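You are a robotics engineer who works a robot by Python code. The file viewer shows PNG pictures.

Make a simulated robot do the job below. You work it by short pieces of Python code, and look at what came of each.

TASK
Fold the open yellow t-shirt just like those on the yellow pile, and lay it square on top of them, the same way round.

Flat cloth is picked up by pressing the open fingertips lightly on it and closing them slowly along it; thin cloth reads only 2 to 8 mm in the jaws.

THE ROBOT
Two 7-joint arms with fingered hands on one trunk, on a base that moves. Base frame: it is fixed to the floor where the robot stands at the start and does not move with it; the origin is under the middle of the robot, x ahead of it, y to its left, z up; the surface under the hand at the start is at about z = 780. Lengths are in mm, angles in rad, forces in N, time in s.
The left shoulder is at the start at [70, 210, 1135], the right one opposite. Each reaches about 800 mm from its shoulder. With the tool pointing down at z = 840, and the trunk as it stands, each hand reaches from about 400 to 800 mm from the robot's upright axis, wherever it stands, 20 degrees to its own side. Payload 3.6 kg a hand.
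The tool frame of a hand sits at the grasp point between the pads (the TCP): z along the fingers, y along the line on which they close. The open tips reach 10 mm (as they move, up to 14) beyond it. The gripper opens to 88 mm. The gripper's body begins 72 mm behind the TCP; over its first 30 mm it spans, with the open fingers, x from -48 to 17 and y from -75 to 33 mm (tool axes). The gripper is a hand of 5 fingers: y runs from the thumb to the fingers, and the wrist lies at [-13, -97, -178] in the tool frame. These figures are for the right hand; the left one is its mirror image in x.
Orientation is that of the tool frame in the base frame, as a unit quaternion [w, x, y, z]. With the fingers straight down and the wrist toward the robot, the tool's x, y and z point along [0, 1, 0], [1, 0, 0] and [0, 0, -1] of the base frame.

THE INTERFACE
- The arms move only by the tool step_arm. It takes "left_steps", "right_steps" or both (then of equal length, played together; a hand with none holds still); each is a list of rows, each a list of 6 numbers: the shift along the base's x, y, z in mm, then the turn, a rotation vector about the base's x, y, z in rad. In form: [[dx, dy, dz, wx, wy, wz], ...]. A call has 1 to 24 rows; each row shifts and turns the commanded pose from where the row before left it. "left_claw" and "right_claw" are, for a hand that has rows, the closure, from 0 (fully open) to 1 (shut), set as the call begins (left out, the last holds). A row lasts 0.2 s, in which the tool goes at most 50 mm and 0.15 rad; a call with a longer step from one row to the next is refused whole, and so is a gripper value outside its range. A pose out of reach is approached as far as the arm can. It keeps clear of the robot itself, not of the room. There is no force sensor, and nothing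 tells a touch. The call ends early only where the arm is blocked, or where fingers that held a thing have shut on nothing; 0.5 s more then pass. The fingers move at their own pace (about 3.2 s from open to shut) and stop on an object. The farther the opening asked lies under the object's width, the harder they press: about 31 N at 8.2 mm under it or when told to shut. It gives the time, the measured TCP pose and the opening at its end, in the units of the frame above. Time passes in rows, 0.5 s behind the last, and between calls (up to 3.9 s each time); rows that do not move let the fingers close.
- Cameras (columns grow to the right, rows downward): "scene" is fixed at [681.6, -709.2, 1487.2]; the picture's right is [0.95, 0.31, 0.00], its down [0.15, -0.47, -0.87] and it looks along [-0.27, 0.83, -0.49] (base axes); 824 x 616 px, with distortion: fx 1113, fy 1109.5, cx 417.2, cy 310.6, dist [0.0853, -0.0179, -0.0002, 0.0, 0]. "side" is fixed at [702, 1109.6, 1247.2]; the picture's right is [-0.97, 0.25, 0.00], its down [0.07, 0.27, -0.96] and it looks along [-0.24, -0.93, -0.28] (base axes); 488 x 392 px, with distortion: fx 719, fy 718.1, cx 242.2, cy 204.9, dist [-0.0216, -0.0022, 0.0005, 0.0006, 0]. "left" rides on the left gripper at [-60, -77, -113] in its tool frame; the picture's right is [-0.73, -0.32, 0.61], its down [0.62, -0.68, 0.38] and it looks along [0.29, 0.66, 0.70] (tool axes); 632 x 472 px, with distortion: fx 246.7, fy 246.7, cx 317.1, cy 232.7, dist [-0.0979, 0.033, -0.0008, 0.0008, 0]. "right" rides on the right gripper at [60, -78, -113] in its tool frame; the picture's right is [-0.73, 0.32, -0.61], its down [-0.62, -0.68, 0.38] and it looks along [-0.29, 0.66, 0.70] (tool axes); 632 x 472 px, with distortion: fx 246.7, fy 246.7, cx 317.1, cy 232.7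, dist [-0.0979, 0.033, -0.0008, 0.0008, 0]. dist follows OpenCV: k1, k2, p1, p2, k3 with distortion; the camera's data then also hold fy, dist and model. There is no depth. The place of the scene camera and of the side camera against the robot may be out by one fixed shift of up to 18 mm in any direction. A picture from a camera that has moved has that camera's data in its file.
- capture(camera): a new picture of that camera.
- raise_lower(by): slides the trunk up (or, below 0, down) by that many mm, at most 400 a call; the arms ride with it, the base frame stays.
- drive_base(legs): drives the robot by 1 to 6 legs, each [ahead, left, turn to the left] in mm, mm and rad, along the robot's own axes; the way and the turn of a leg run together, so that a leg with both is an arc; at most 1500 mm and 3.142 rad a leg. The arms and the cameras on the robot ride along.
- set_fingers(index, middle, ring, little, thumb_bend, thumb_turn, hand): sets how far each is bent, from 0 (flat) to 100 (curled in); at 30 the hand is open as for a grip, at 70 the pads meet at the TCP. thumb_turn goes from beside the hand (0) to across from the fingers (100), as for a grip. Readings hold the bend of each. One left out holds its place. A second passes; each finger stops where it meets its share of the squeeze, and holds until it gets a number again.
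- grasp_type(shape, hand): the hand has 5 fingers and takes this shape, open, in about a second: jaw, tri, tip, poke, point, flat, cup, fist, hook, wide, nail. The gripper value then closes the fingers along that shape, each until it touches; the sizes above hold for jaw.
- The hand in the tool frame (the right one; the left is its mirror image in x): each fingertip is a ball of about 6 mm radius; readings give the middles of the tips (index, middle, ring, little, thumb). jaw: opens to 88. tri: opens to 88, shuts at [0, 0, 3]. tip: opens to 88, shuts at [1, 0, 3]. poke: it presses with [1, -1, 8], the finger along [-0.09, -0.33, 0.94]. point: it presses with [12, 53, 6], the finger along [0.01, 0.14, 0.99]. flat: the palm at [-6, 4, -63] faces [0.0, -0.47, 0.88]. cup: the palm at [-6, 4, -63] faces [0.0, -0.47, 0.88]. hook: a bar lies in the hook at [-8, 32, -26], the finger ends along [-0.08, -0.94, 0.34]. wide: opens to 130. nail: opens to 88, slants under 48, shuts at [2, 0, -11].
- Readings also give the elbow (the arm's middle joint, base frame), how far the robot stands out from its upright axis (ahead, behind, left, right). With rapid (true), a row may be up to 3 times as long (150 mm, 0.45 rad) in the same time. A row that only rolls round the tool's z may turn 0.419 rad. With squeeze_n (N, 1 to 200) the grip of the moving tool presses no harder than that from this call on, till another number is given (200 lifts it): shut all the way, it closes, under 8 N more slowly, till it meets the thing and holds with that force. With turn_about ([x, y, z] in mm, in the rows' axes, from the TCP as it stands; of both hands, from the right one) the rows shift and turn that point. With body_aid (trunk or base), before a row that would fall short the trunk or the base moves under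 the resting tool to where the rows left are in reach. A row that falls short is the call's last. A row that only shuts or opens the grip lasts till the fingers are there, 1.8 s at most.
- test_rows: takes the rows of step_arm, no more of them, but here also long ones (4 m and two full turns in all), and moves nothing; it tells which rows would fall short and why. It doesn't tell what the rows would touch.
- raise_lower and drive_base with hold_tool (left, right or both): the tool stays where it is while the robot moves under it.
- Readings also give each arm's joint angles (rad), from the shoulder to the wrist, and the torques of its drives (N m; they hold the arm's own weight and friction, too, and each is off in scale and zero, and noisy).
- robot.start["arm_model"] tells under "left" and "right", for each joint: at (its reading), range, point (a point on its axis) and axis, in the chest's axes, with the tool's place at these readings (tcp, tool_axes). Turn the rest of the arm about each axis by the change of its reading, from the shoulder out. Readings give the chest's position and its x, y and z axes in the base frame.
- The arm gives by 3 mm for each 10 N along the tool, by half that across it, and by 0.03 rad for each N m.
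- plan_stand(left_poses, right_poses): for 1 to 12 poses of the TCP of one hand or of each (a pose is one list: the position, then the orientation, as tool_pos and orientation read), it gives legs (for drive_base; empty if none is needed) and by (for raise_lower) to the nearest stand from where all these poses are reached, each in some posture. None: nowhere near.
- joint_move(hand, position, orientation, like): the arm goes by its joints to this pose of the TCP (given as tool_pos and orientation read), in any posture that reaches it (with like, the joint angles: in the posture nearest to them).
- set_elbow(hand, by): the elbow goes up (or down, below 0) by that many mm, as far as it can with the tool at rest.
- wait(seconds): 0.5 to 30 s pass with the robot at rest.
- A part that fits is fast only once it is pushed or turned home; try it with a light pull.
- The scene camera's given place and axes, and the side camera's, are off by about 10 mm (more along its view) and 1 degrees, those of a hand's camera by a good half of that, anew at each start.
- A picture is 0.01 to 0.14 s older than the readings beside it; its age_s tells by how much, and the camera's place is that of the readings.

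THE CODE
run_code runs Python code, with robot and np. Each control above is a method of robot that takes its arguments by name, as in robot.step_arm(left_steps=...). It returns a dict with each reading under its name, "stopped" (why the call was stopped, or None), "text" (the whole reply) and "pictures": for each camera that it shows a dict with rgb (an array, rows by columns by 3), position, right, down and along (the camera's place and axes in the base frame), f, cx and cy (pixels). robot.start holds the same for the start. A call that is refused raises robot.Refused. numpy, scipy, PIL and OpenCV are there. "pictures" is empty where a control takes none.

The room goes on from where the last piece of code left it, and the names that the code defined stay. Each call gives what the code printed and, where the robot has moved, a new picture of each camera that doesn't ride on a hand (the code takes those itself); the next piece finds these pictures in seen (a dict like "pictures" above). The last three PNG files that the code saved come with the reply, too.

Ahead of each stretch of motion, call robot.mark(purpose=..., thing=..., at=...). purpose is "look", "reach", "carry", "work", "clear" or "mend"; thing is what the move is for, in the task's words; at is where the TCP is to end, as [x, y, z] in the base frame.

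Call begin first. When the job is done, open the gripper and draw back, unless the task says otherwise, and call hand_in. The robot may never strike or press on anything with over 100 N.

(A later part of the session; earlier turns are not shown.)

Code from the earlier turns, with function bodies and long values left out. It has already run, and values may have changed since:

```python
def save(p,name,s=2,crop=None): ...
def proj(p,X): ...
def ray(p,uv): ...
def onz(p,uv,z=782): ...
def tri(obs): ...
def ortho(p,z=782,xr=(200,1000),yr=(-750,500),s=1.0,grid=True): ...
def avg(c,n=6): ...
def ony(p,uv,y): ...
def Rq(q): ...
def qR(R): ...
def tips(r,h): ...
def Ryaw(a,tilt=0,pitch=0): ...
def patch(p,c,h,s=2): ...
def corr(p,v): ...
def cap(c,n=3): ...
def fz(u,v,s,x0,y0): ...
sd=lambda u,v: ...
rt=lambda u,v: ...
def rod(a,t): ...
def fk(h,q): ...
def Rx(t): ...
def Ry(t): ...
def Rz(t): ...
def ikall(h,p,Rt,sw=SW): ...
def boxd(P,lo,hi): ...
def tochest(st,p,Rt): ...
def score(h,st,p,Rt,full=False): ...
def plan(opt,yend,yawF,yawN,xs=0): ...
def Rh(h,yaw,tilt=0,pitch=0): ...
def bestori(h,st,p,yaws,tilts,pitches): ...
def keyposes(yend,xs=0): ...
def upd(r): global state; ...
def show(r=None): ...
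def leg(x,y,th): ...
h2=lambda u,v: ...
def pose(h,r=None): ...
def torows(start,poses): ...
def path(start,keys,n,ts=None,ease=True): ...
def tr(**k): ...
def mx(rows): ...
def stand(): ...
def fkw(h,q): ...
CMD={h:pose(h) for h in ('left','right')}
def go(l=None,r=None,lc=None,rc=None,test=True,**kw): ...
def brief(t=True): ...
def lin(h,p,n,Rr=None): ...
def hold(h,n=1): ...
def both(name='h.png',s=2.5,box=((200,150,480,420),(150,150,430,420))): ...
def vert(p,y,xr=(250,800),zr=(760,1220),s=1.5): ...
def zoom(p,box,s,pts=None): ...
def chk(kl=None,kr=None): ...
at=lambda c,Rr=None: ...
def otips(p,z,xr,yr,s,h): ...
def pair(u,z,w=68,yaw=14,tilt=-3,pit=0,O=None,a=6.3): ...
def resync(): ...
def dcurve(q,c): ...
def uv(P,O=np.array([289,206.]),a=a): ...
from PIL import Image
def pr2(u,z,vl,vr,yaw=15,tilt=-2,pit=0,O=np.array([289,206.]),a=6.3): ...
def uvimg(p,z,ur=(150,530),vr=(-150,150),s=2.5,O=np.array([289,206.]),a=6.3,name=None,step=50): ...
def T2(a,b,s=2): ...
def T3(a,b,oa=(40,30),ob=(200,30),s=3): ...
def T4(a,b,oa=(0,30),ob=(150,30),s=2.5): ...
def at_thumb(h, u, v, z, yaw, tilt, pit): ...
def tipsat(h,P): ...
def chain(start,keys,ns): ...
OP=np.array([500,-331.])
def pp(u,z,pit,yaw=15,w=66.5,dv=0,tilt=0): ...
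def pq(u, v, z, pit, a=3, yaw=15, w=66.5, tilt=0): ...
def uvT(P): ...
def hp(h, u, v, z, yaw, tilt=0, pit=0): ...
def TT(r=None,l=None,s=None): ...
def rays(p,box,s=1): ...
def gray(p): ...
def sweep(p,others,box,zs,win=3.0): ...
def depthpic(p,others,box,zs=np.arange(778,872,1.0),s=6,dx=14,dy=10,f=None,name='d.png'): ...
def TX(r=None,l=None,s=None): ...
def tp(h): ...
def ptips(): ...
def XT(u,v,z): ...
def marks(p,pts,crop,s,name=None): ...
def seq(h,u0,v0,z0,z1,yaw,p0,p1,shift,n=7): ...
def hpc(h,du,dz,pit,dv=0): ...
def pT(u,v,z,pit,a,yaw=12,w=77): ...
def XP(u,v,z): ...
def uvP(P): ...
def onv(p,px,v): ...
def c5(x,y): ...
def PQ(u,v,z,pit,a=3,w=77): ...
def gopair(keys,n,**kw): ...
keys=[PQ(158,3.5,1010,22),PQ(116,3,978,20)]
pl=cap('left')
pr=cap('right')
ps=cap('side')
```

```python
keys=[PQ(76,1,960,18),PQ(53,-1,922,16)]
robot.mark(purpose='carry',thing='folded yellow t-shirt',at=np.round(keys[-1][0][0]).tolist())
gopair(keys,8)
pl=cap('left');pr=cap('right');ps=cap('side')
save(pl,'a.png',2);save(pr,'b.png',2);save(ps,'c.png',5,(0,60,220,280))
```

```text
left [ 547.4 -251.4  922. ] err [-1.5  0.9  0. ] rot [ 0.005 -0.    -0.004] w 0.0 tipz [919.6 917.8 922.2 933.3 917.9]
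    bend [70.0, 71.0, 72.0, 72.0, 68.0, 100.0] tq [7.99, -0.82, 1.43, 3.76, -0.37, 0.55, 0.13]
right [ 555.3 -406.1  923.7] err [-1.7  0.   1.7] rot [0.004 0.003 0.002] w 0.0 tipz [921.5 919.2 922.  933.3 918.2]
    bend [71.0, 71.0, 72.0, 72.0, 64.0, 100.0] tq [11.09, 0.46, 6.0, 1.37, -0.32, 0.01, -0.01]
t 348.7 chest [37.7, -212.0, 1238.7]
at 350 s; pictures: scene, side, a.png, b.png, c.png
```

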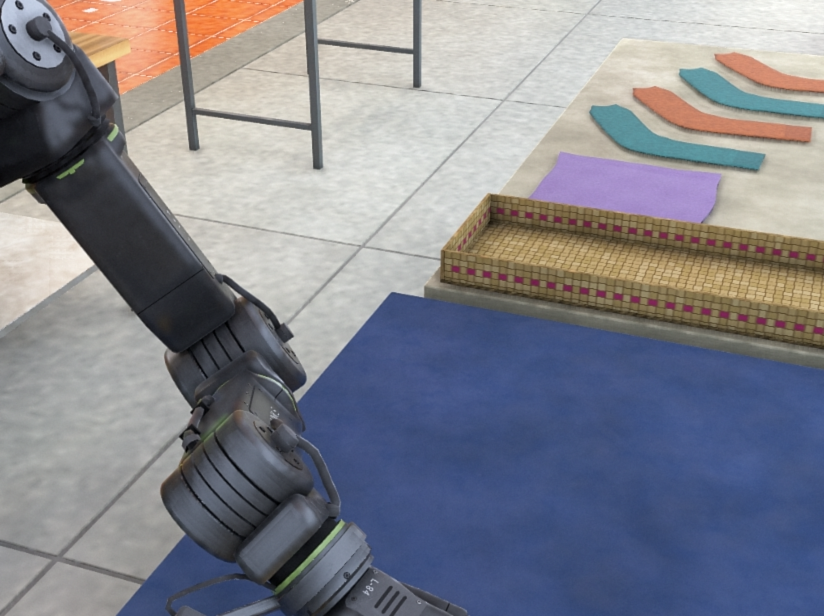

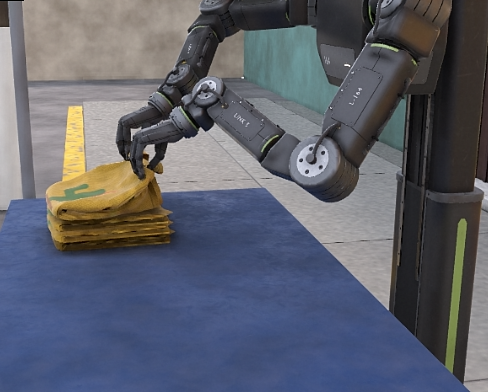

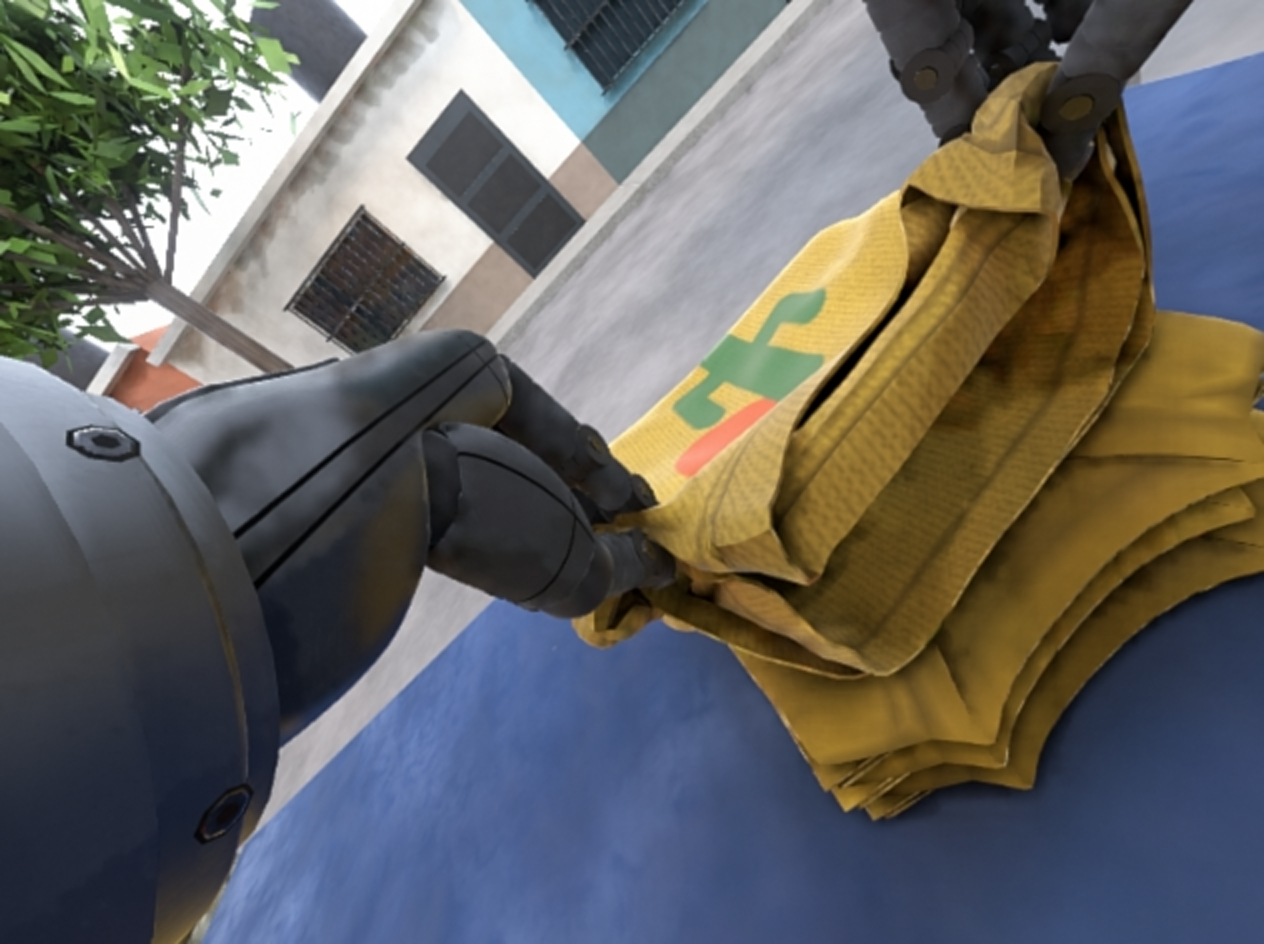

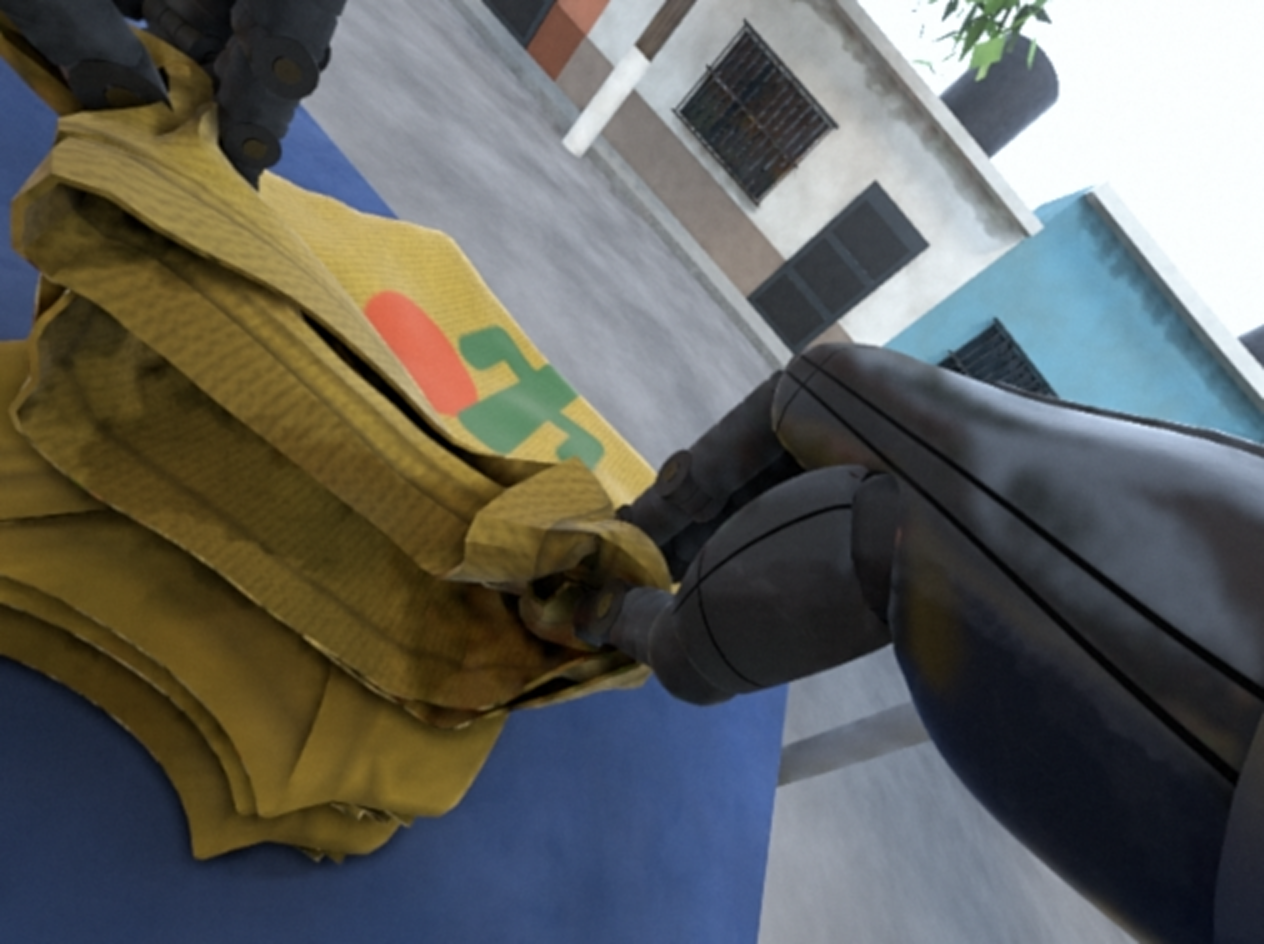

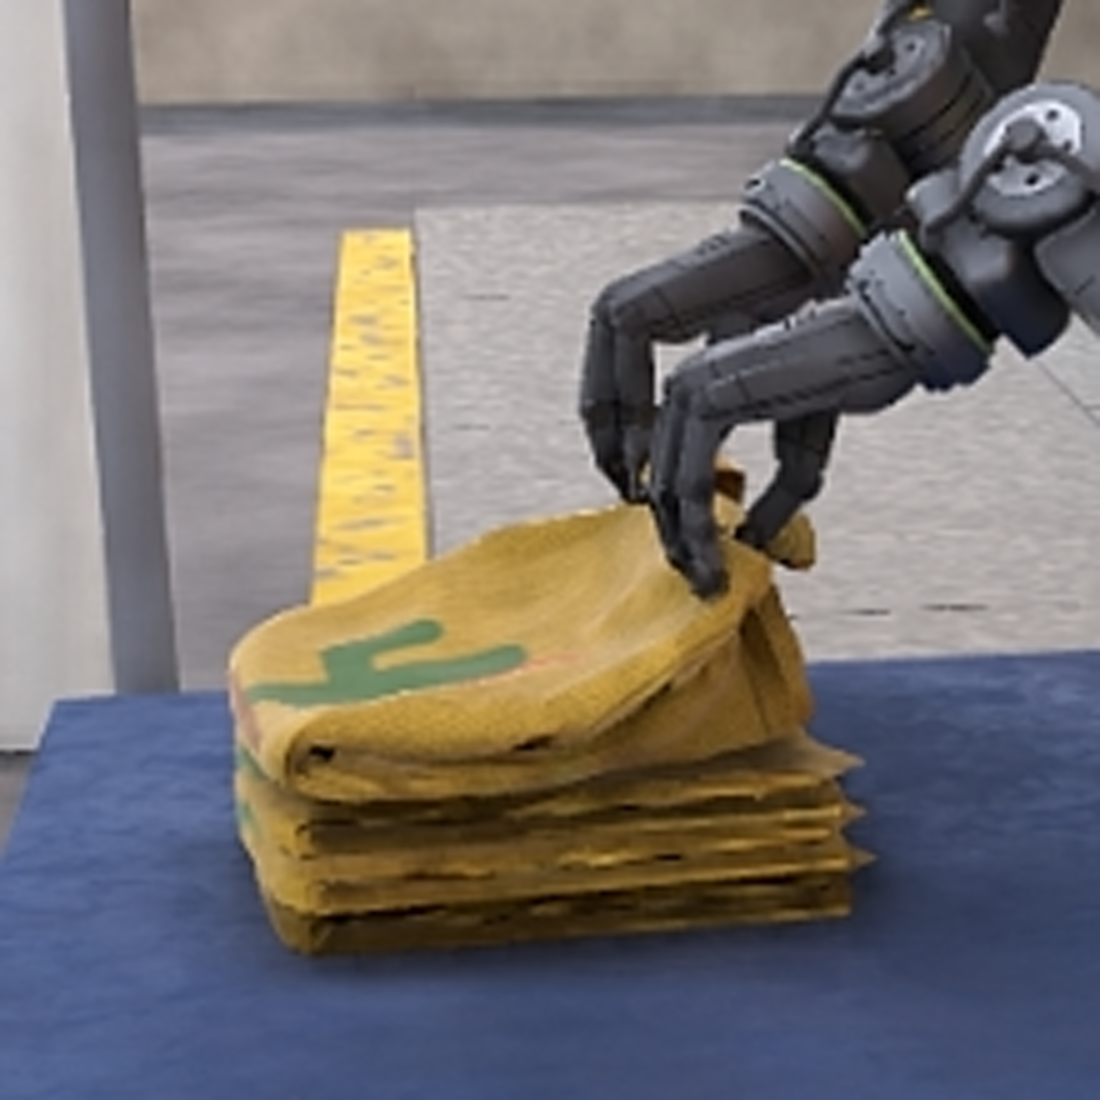

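```python
for nm,(x,y),v in [('farL',(283,760),100),('far mid',(238,715),0),('farR',(230,665),-90),('hem',(810,725),40),('pile far mid',(238,770),0)]:
    print(nm,onv(ps,c5(x,y),v))
Z,Q,P=depthpic(pl,[pr],(340,100,632,420),zs=np.arange(790,940,1.0),s=4,dx=18,dy=13,f=uvP,name='d.png')
Image.fromarray(np.hstack([uvimg(pl,836,(-40,260),(-150,150),2.2,OP,3,step=25),uvimg(pr,836,(-40,260),(-150,150),2.2,OP,3,step=25)])).save('a.png')
```

```text
farL [219.4 100.  861.8]
far mid [231.1  -0.  852.9]
farR [229.9 -90.  850.1]
hem [  7.1  40.  840.8]
pile far mid [232.7   0.  830. ]
at 350 s; pictures: d.png, a.png
```

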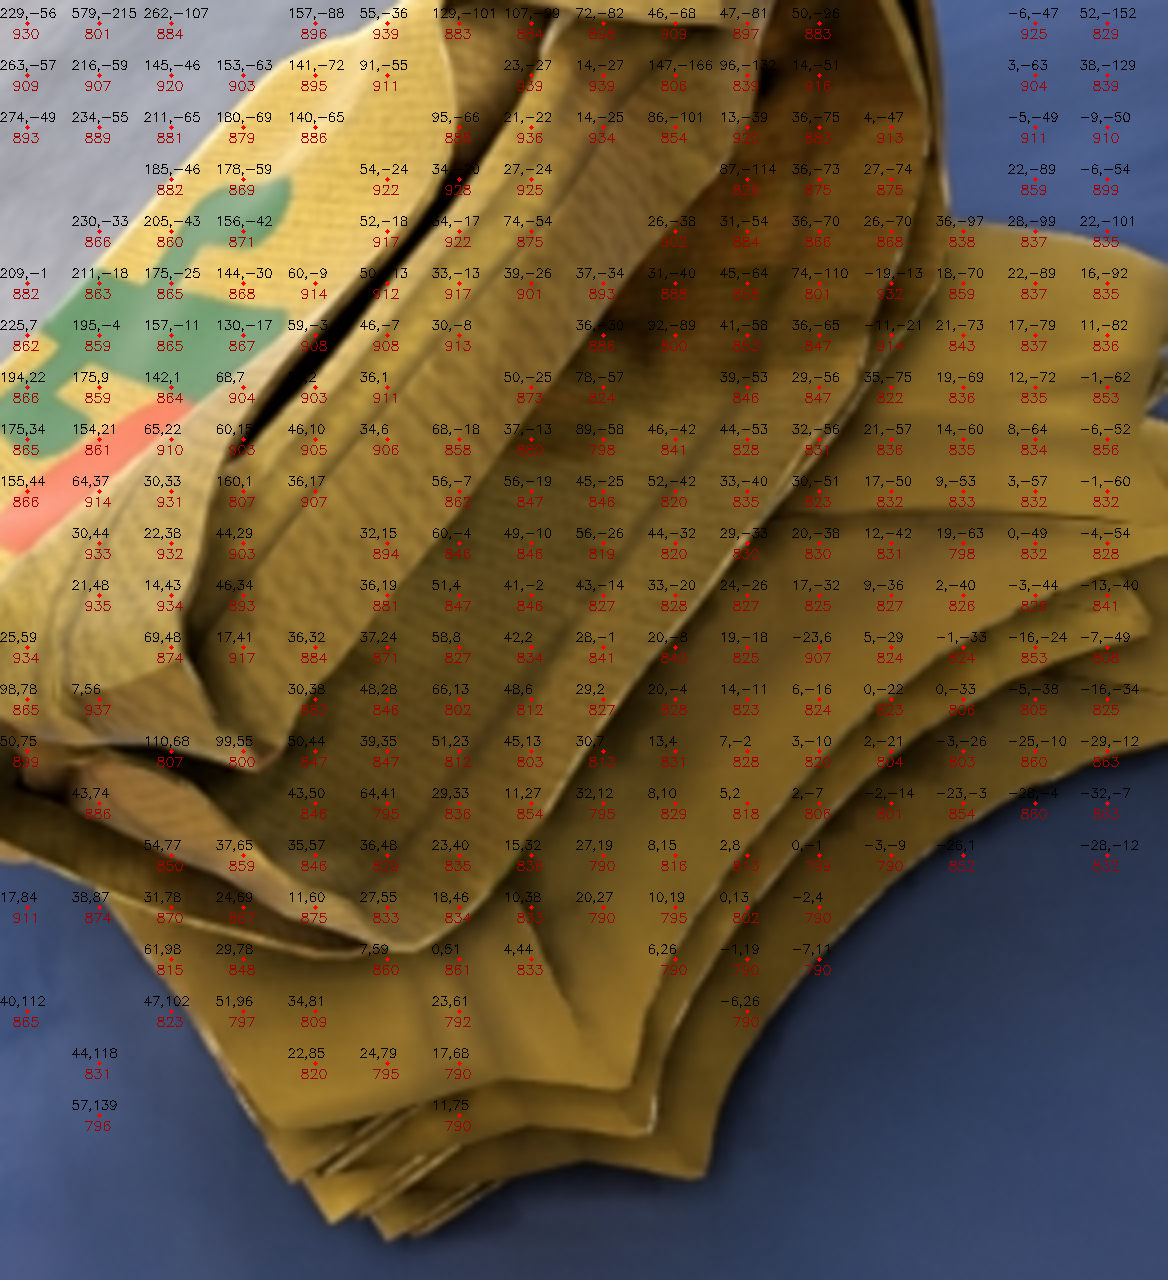

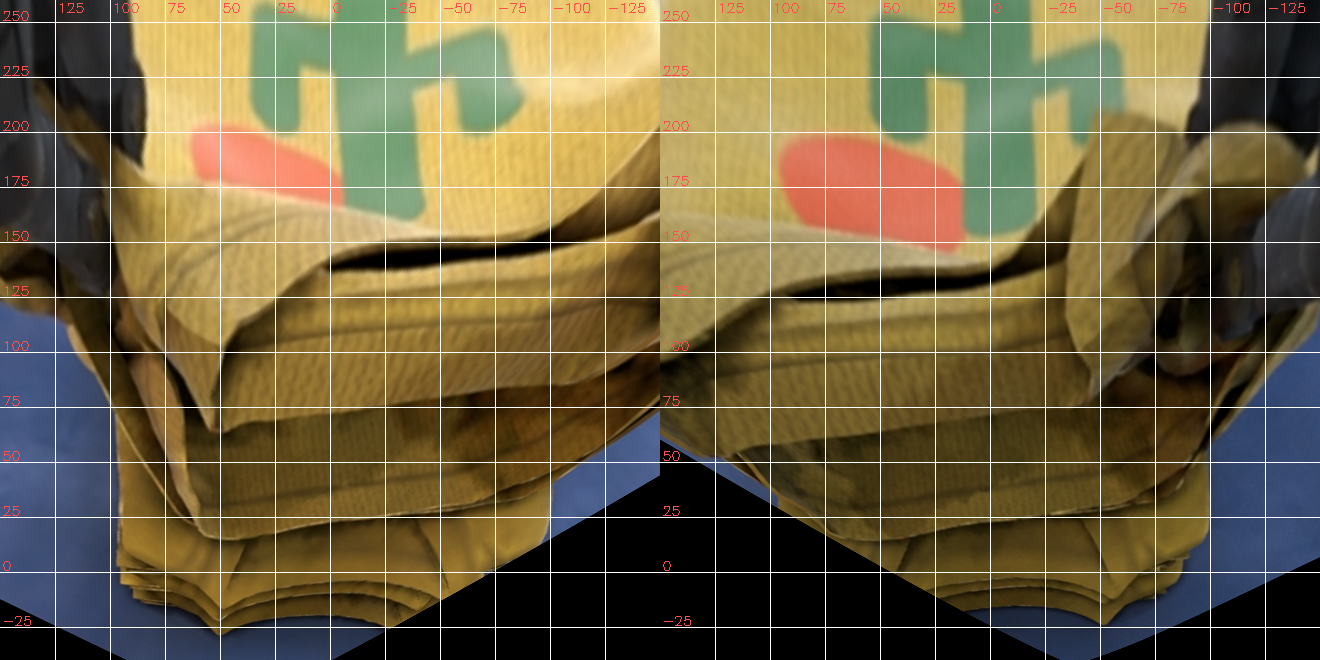

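```python
keys=[PQ(40,-2,888,15,2),PQ(33,-2,858,14,1.5)]
robot.mark(purpose='carry',thing='folded yellow t-shirt',at=np.round(keys[-1][0][0]).tolist())
gopair(keys,8)
pl=cap('left');pr=cap('right');ps=cap('side')
save(pl,'a.png',2);save(pr,'b.png',2);save(ps,'c.png',6,(20,130,220,280))
```

```text
left [ 529.5 -253.4  859. ] err [-1.5  0.9  1. ] rot [-0.    -0.     0.001] w 0.0 tipz [856.6 854.8 859.1 870.2 855.1]
    bend [70.0, 71.0, 72.0, 72.0, 68.0, 100.0] tq [6.35, -0.88, 0.46, 3.03, 0.09, -0.15, 0.08]
right [ 533.6 -407.1  861.8] err [-1.5  1.1  3.8] rot [ 0.002  0.002 -0.001] w 0.0 tipz [859.5 858.7 860.1 871.5 856.7]
    bend [71.0, 71.0, 72.0, 72.0, 64.0, 100.0] tq [8.65, 0.45, 2.76, 1.36, 0.25, -0.06, -0.01]
t 351.9 chest [36.5, -211.3, 1238.7]
at 352 s; pictures: scene, side, a.png, b.png, c.png
```

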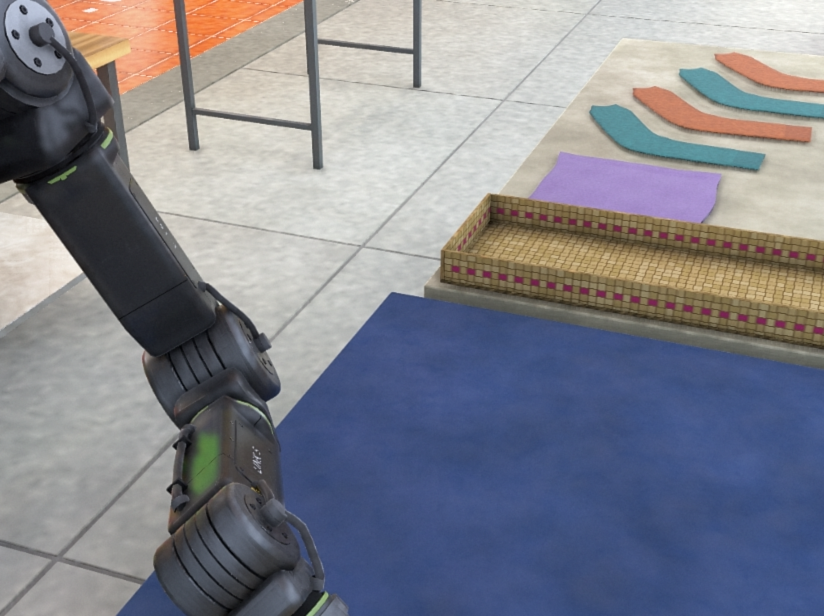

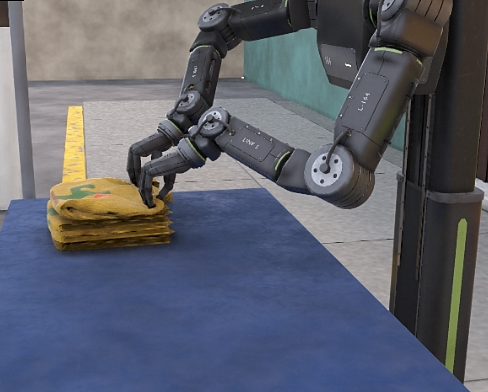

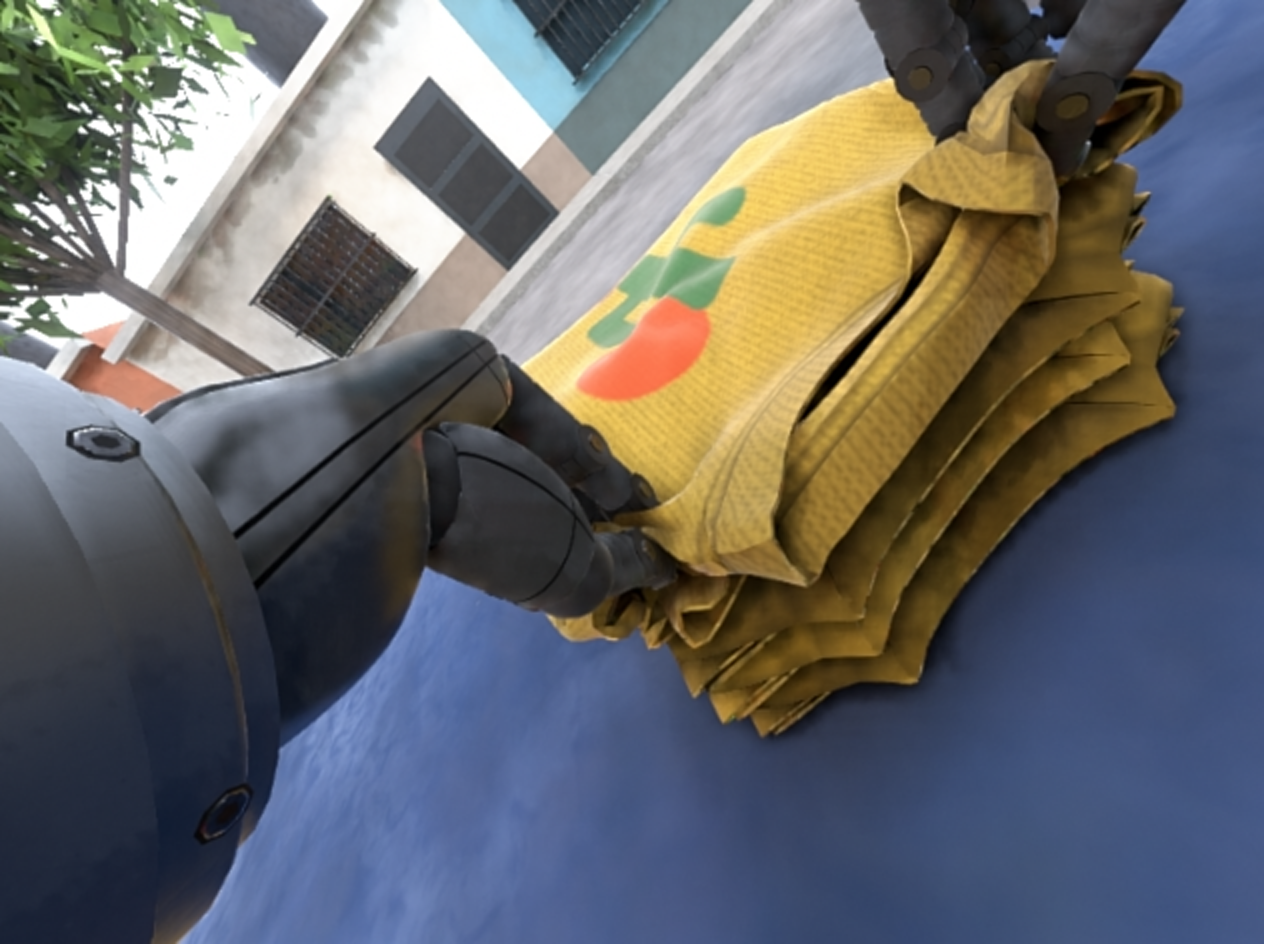

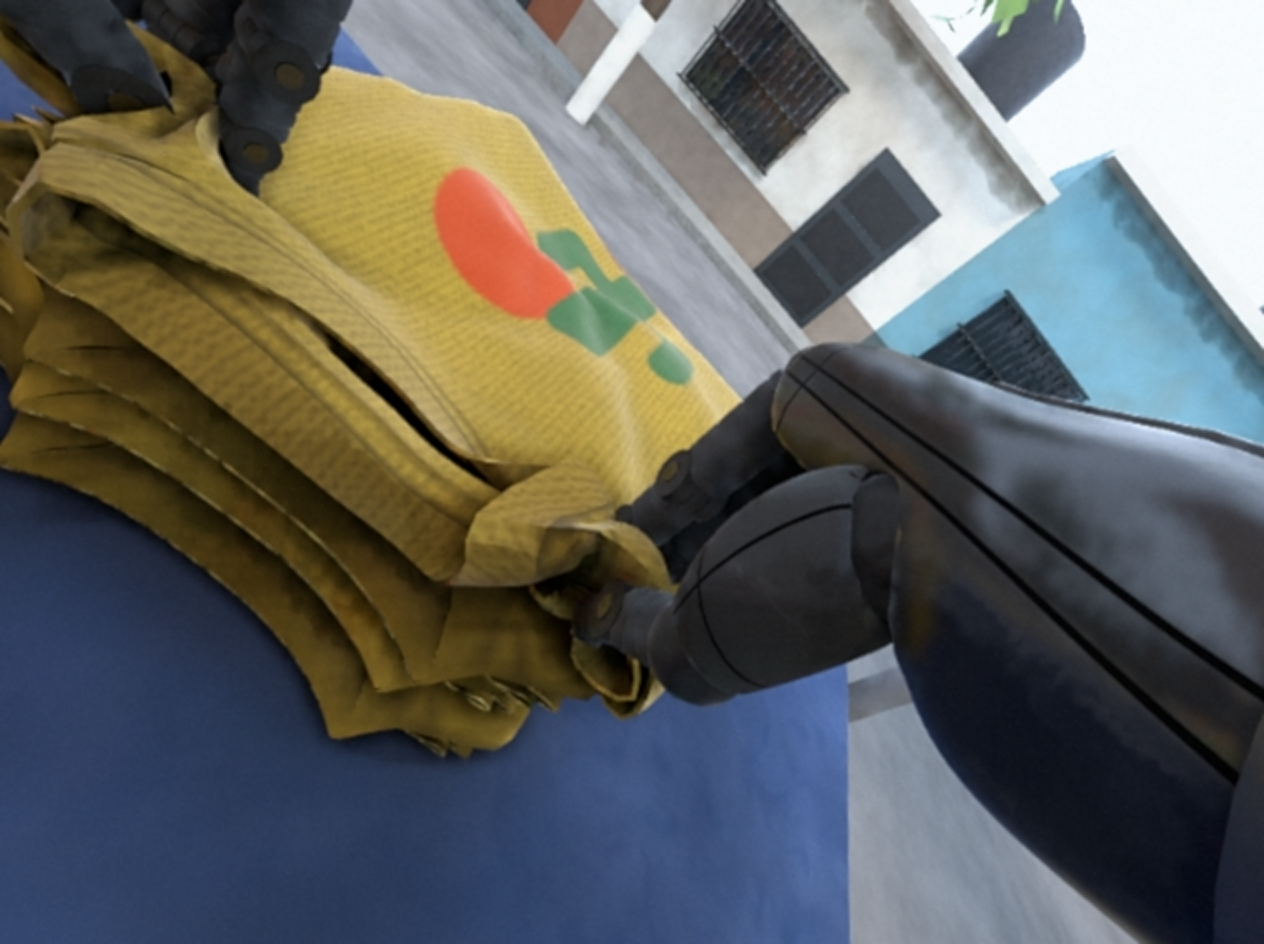

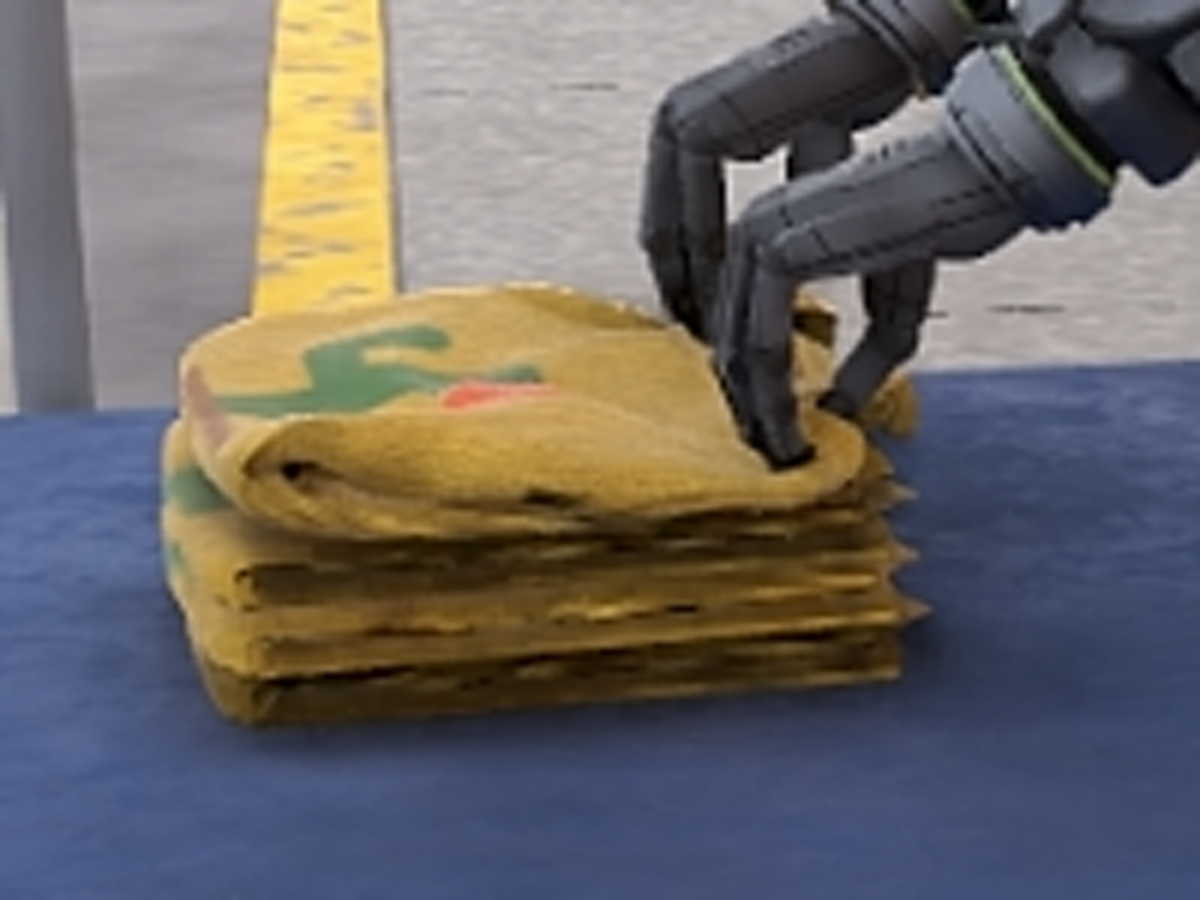

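```python
for nm,(x,y),v in [('farL',(228,470),100),('far mid',(190,420),0),('farR',(180,365),-90),('pile far mid',(166,490),0),('top',(520,287),-70)]:
    print(nm,onv(ps,(x/6-0.5+20,y/6-0.5+130),v))
keys=[PQ(19,-2,860,12,1.5)]
robot.mark(purpose='clear',thing='folded yellow t-shirt',at=np.round(keys[-1][0][0]).tolist())
Ls=path(CMD['left'],[keys[0][0]],7,ease=False);Rs=path(CMD['right'],[keys[0][1]],7,ease=False)
go(l=Ls,r=Rs,lc=0.62,rc=0.62)
pl=cap('left');pr=cap('right');ps=cap('side')
save(pl,'a.png',2);save(pr,'b.png',2);save(ps,'c.png',6,(20,130,220,280))
```

```text
farL [216.4 100.  868.7]
far mid [222.8   0.  858.4]
farR [221.3 -90.  854.1]
pile far mid [232.3   0.  834.8]
top [103.4 -70.  878.7]
left [ 515.8 -254.   859.8] err [-1.3  1.  -0.2] rot [-0.003 -0.005  0.001] w 27.0 tipz [861.1 861.1 862.4 873.6 854.8]
    bend [59.0, 57.0, 61.0, 61.0, 60.0, 100.0] tq [6.87, -1.5, 1.11, 3.61, -0.38, 0.61, 0.11]
right [ 519.2 -408.4  861.8] err [-1.9  0.6  1.8] rot [ 0.002  0.006 -0.   ] w 35.0 tipz [863.6 863.7 866.6 877.1 855. ]
    bend [55.0, 55.0, 55.0, 55.0, 54.0, 100.0] tq [10.98, 1.02, 5.21, 1.61, -0.33, -0.04, -0.08]
t 354.3 chest [37.4, -211.9, 1239.2]
at 354 s; pictures: scene, side, a.png, b.png, c.png
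```

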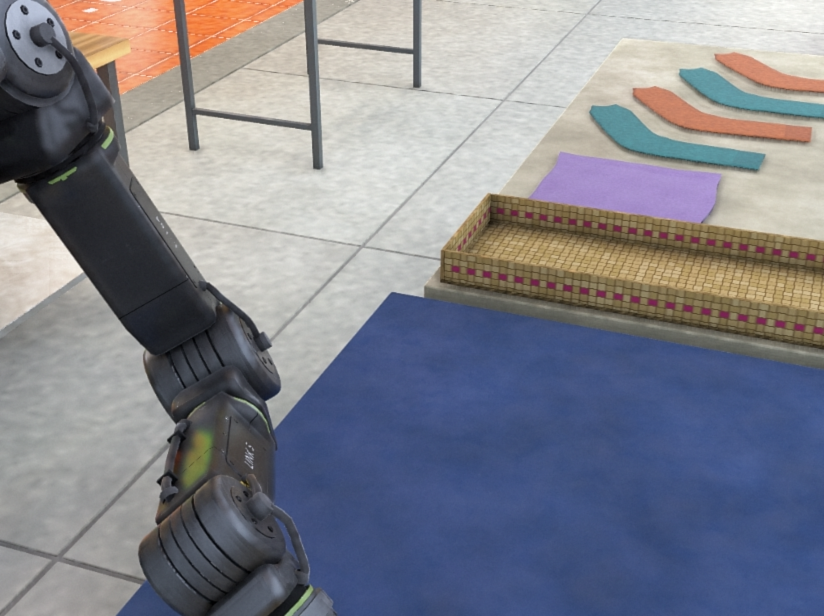

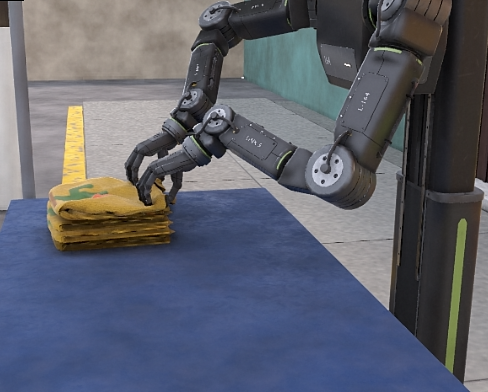

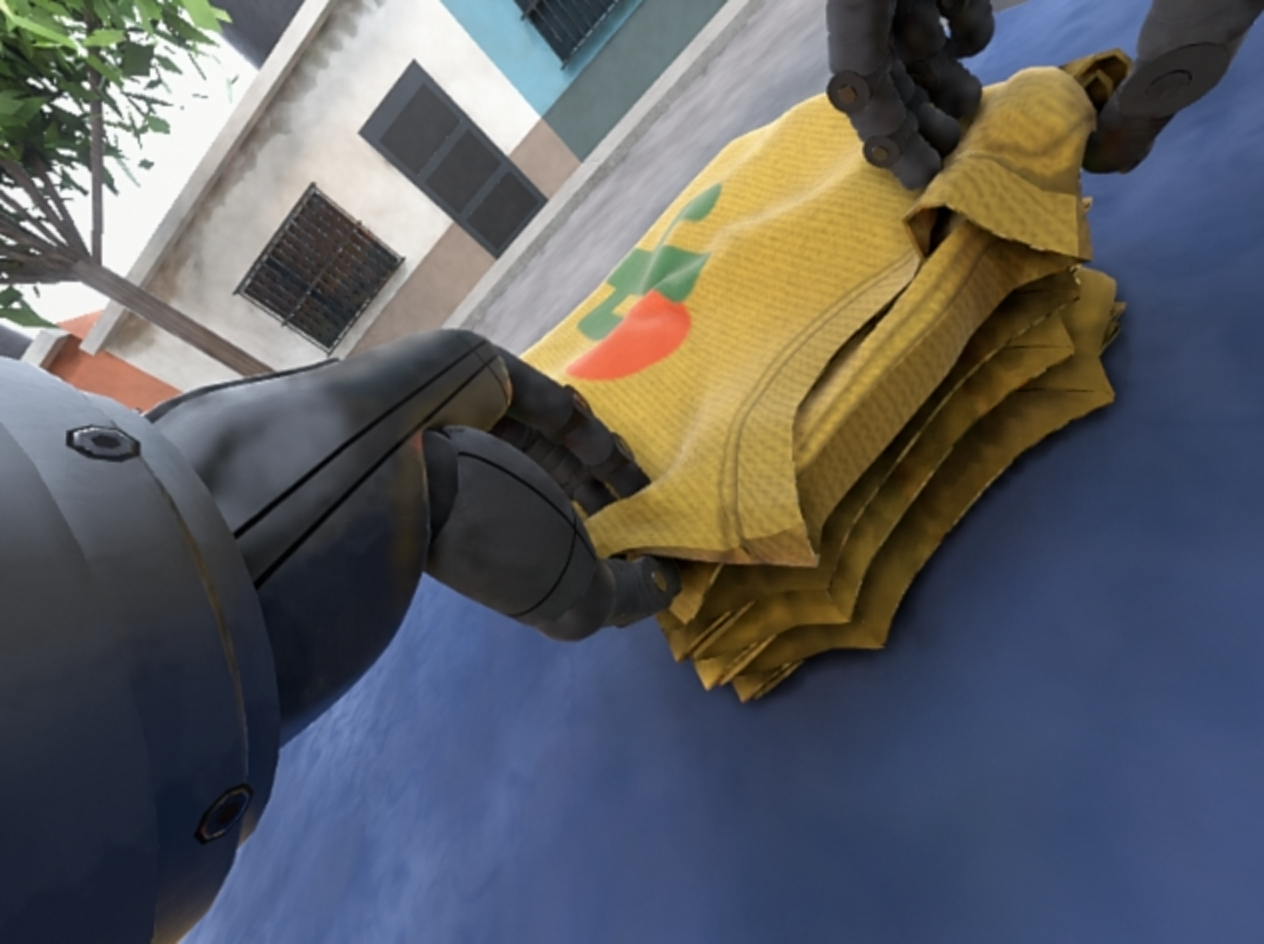

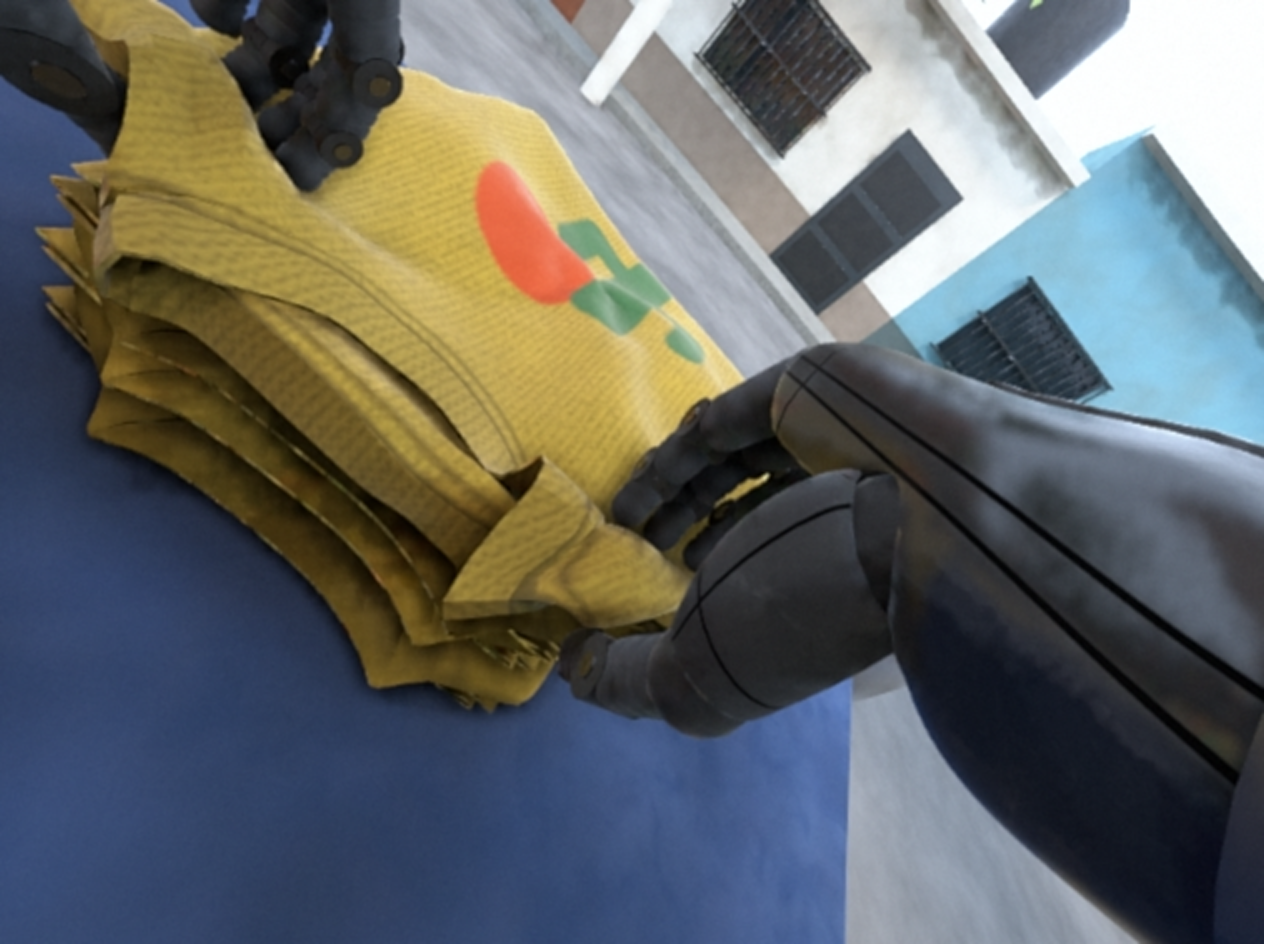

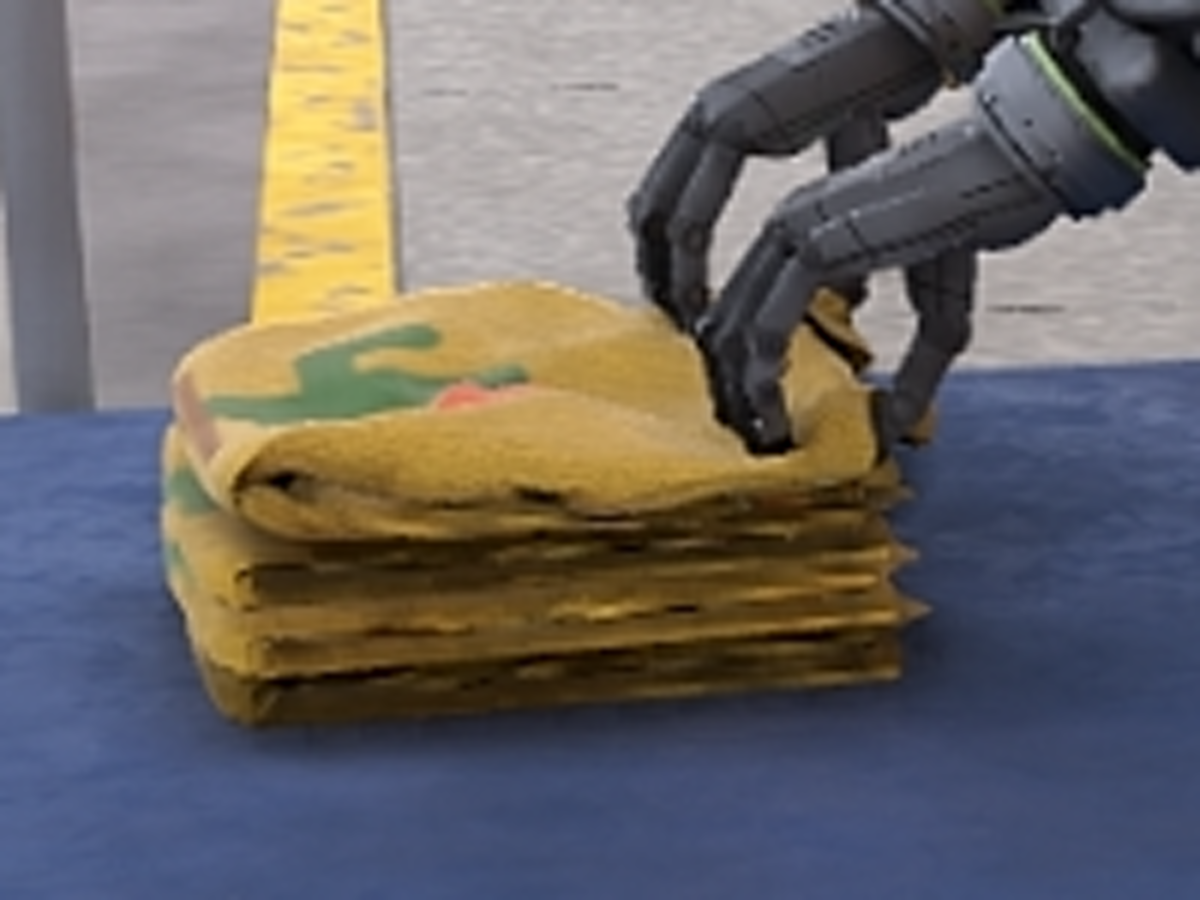

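```python
keys=[pq(11,-2,868,10,1.5,12,77),pq(6,-2,892,6,2,12,79),pq(0,-2,945,0,3,12,84)]
robot.mark(purpose='clear',thing='folded yellow t-shirt',at=np.round(keys[-1][0][0]).tolist())
go(l=path(CMD['left'],[k[0] for k in keys],9),r=path(CMD['right'],[k[1] for k in keys],9),lc=0.55,rc=0.55)
pl=cap('left',5);pr=cap('right',5);ps=cap('side',5)
save(pl,'a.png',2);save(pr,'b.png',2);save(ps,'c.png',6,(20,130,220,280))
```

```text
left [ 494.7 -247.9  945.2] err [-1.   1.2  0.2] rot [-0.002 -0.007 -0.004] w 38.0 tipz [941.9 942.  946.2 955.4 942. ]
    bend [52.0, 53.0, 52.0, 52.0, 53.0, 100.0] tq [10.67, 0.51, 3.23, 0.14, -0.36, -0.18, 0.06]
right [ 502.9 -416.2  947.3] err [-1.6  0.7  2.3] rot [0.002 0.006 0.002] w 39.2 tipz [944.2 944.6 946.8 957.6 945.6]
    bend [53.0, 52.0, 52.0, 52.0, 53.0, 100.0] tq [10.68, -0.75, 5.79, 0.54, -0.24, 0.24, -0.1]
t 357.9 chest [38.0, -211.9, 1238.0]
at 358 s; pictures: scene, side, a.png, b.png, c.png
```

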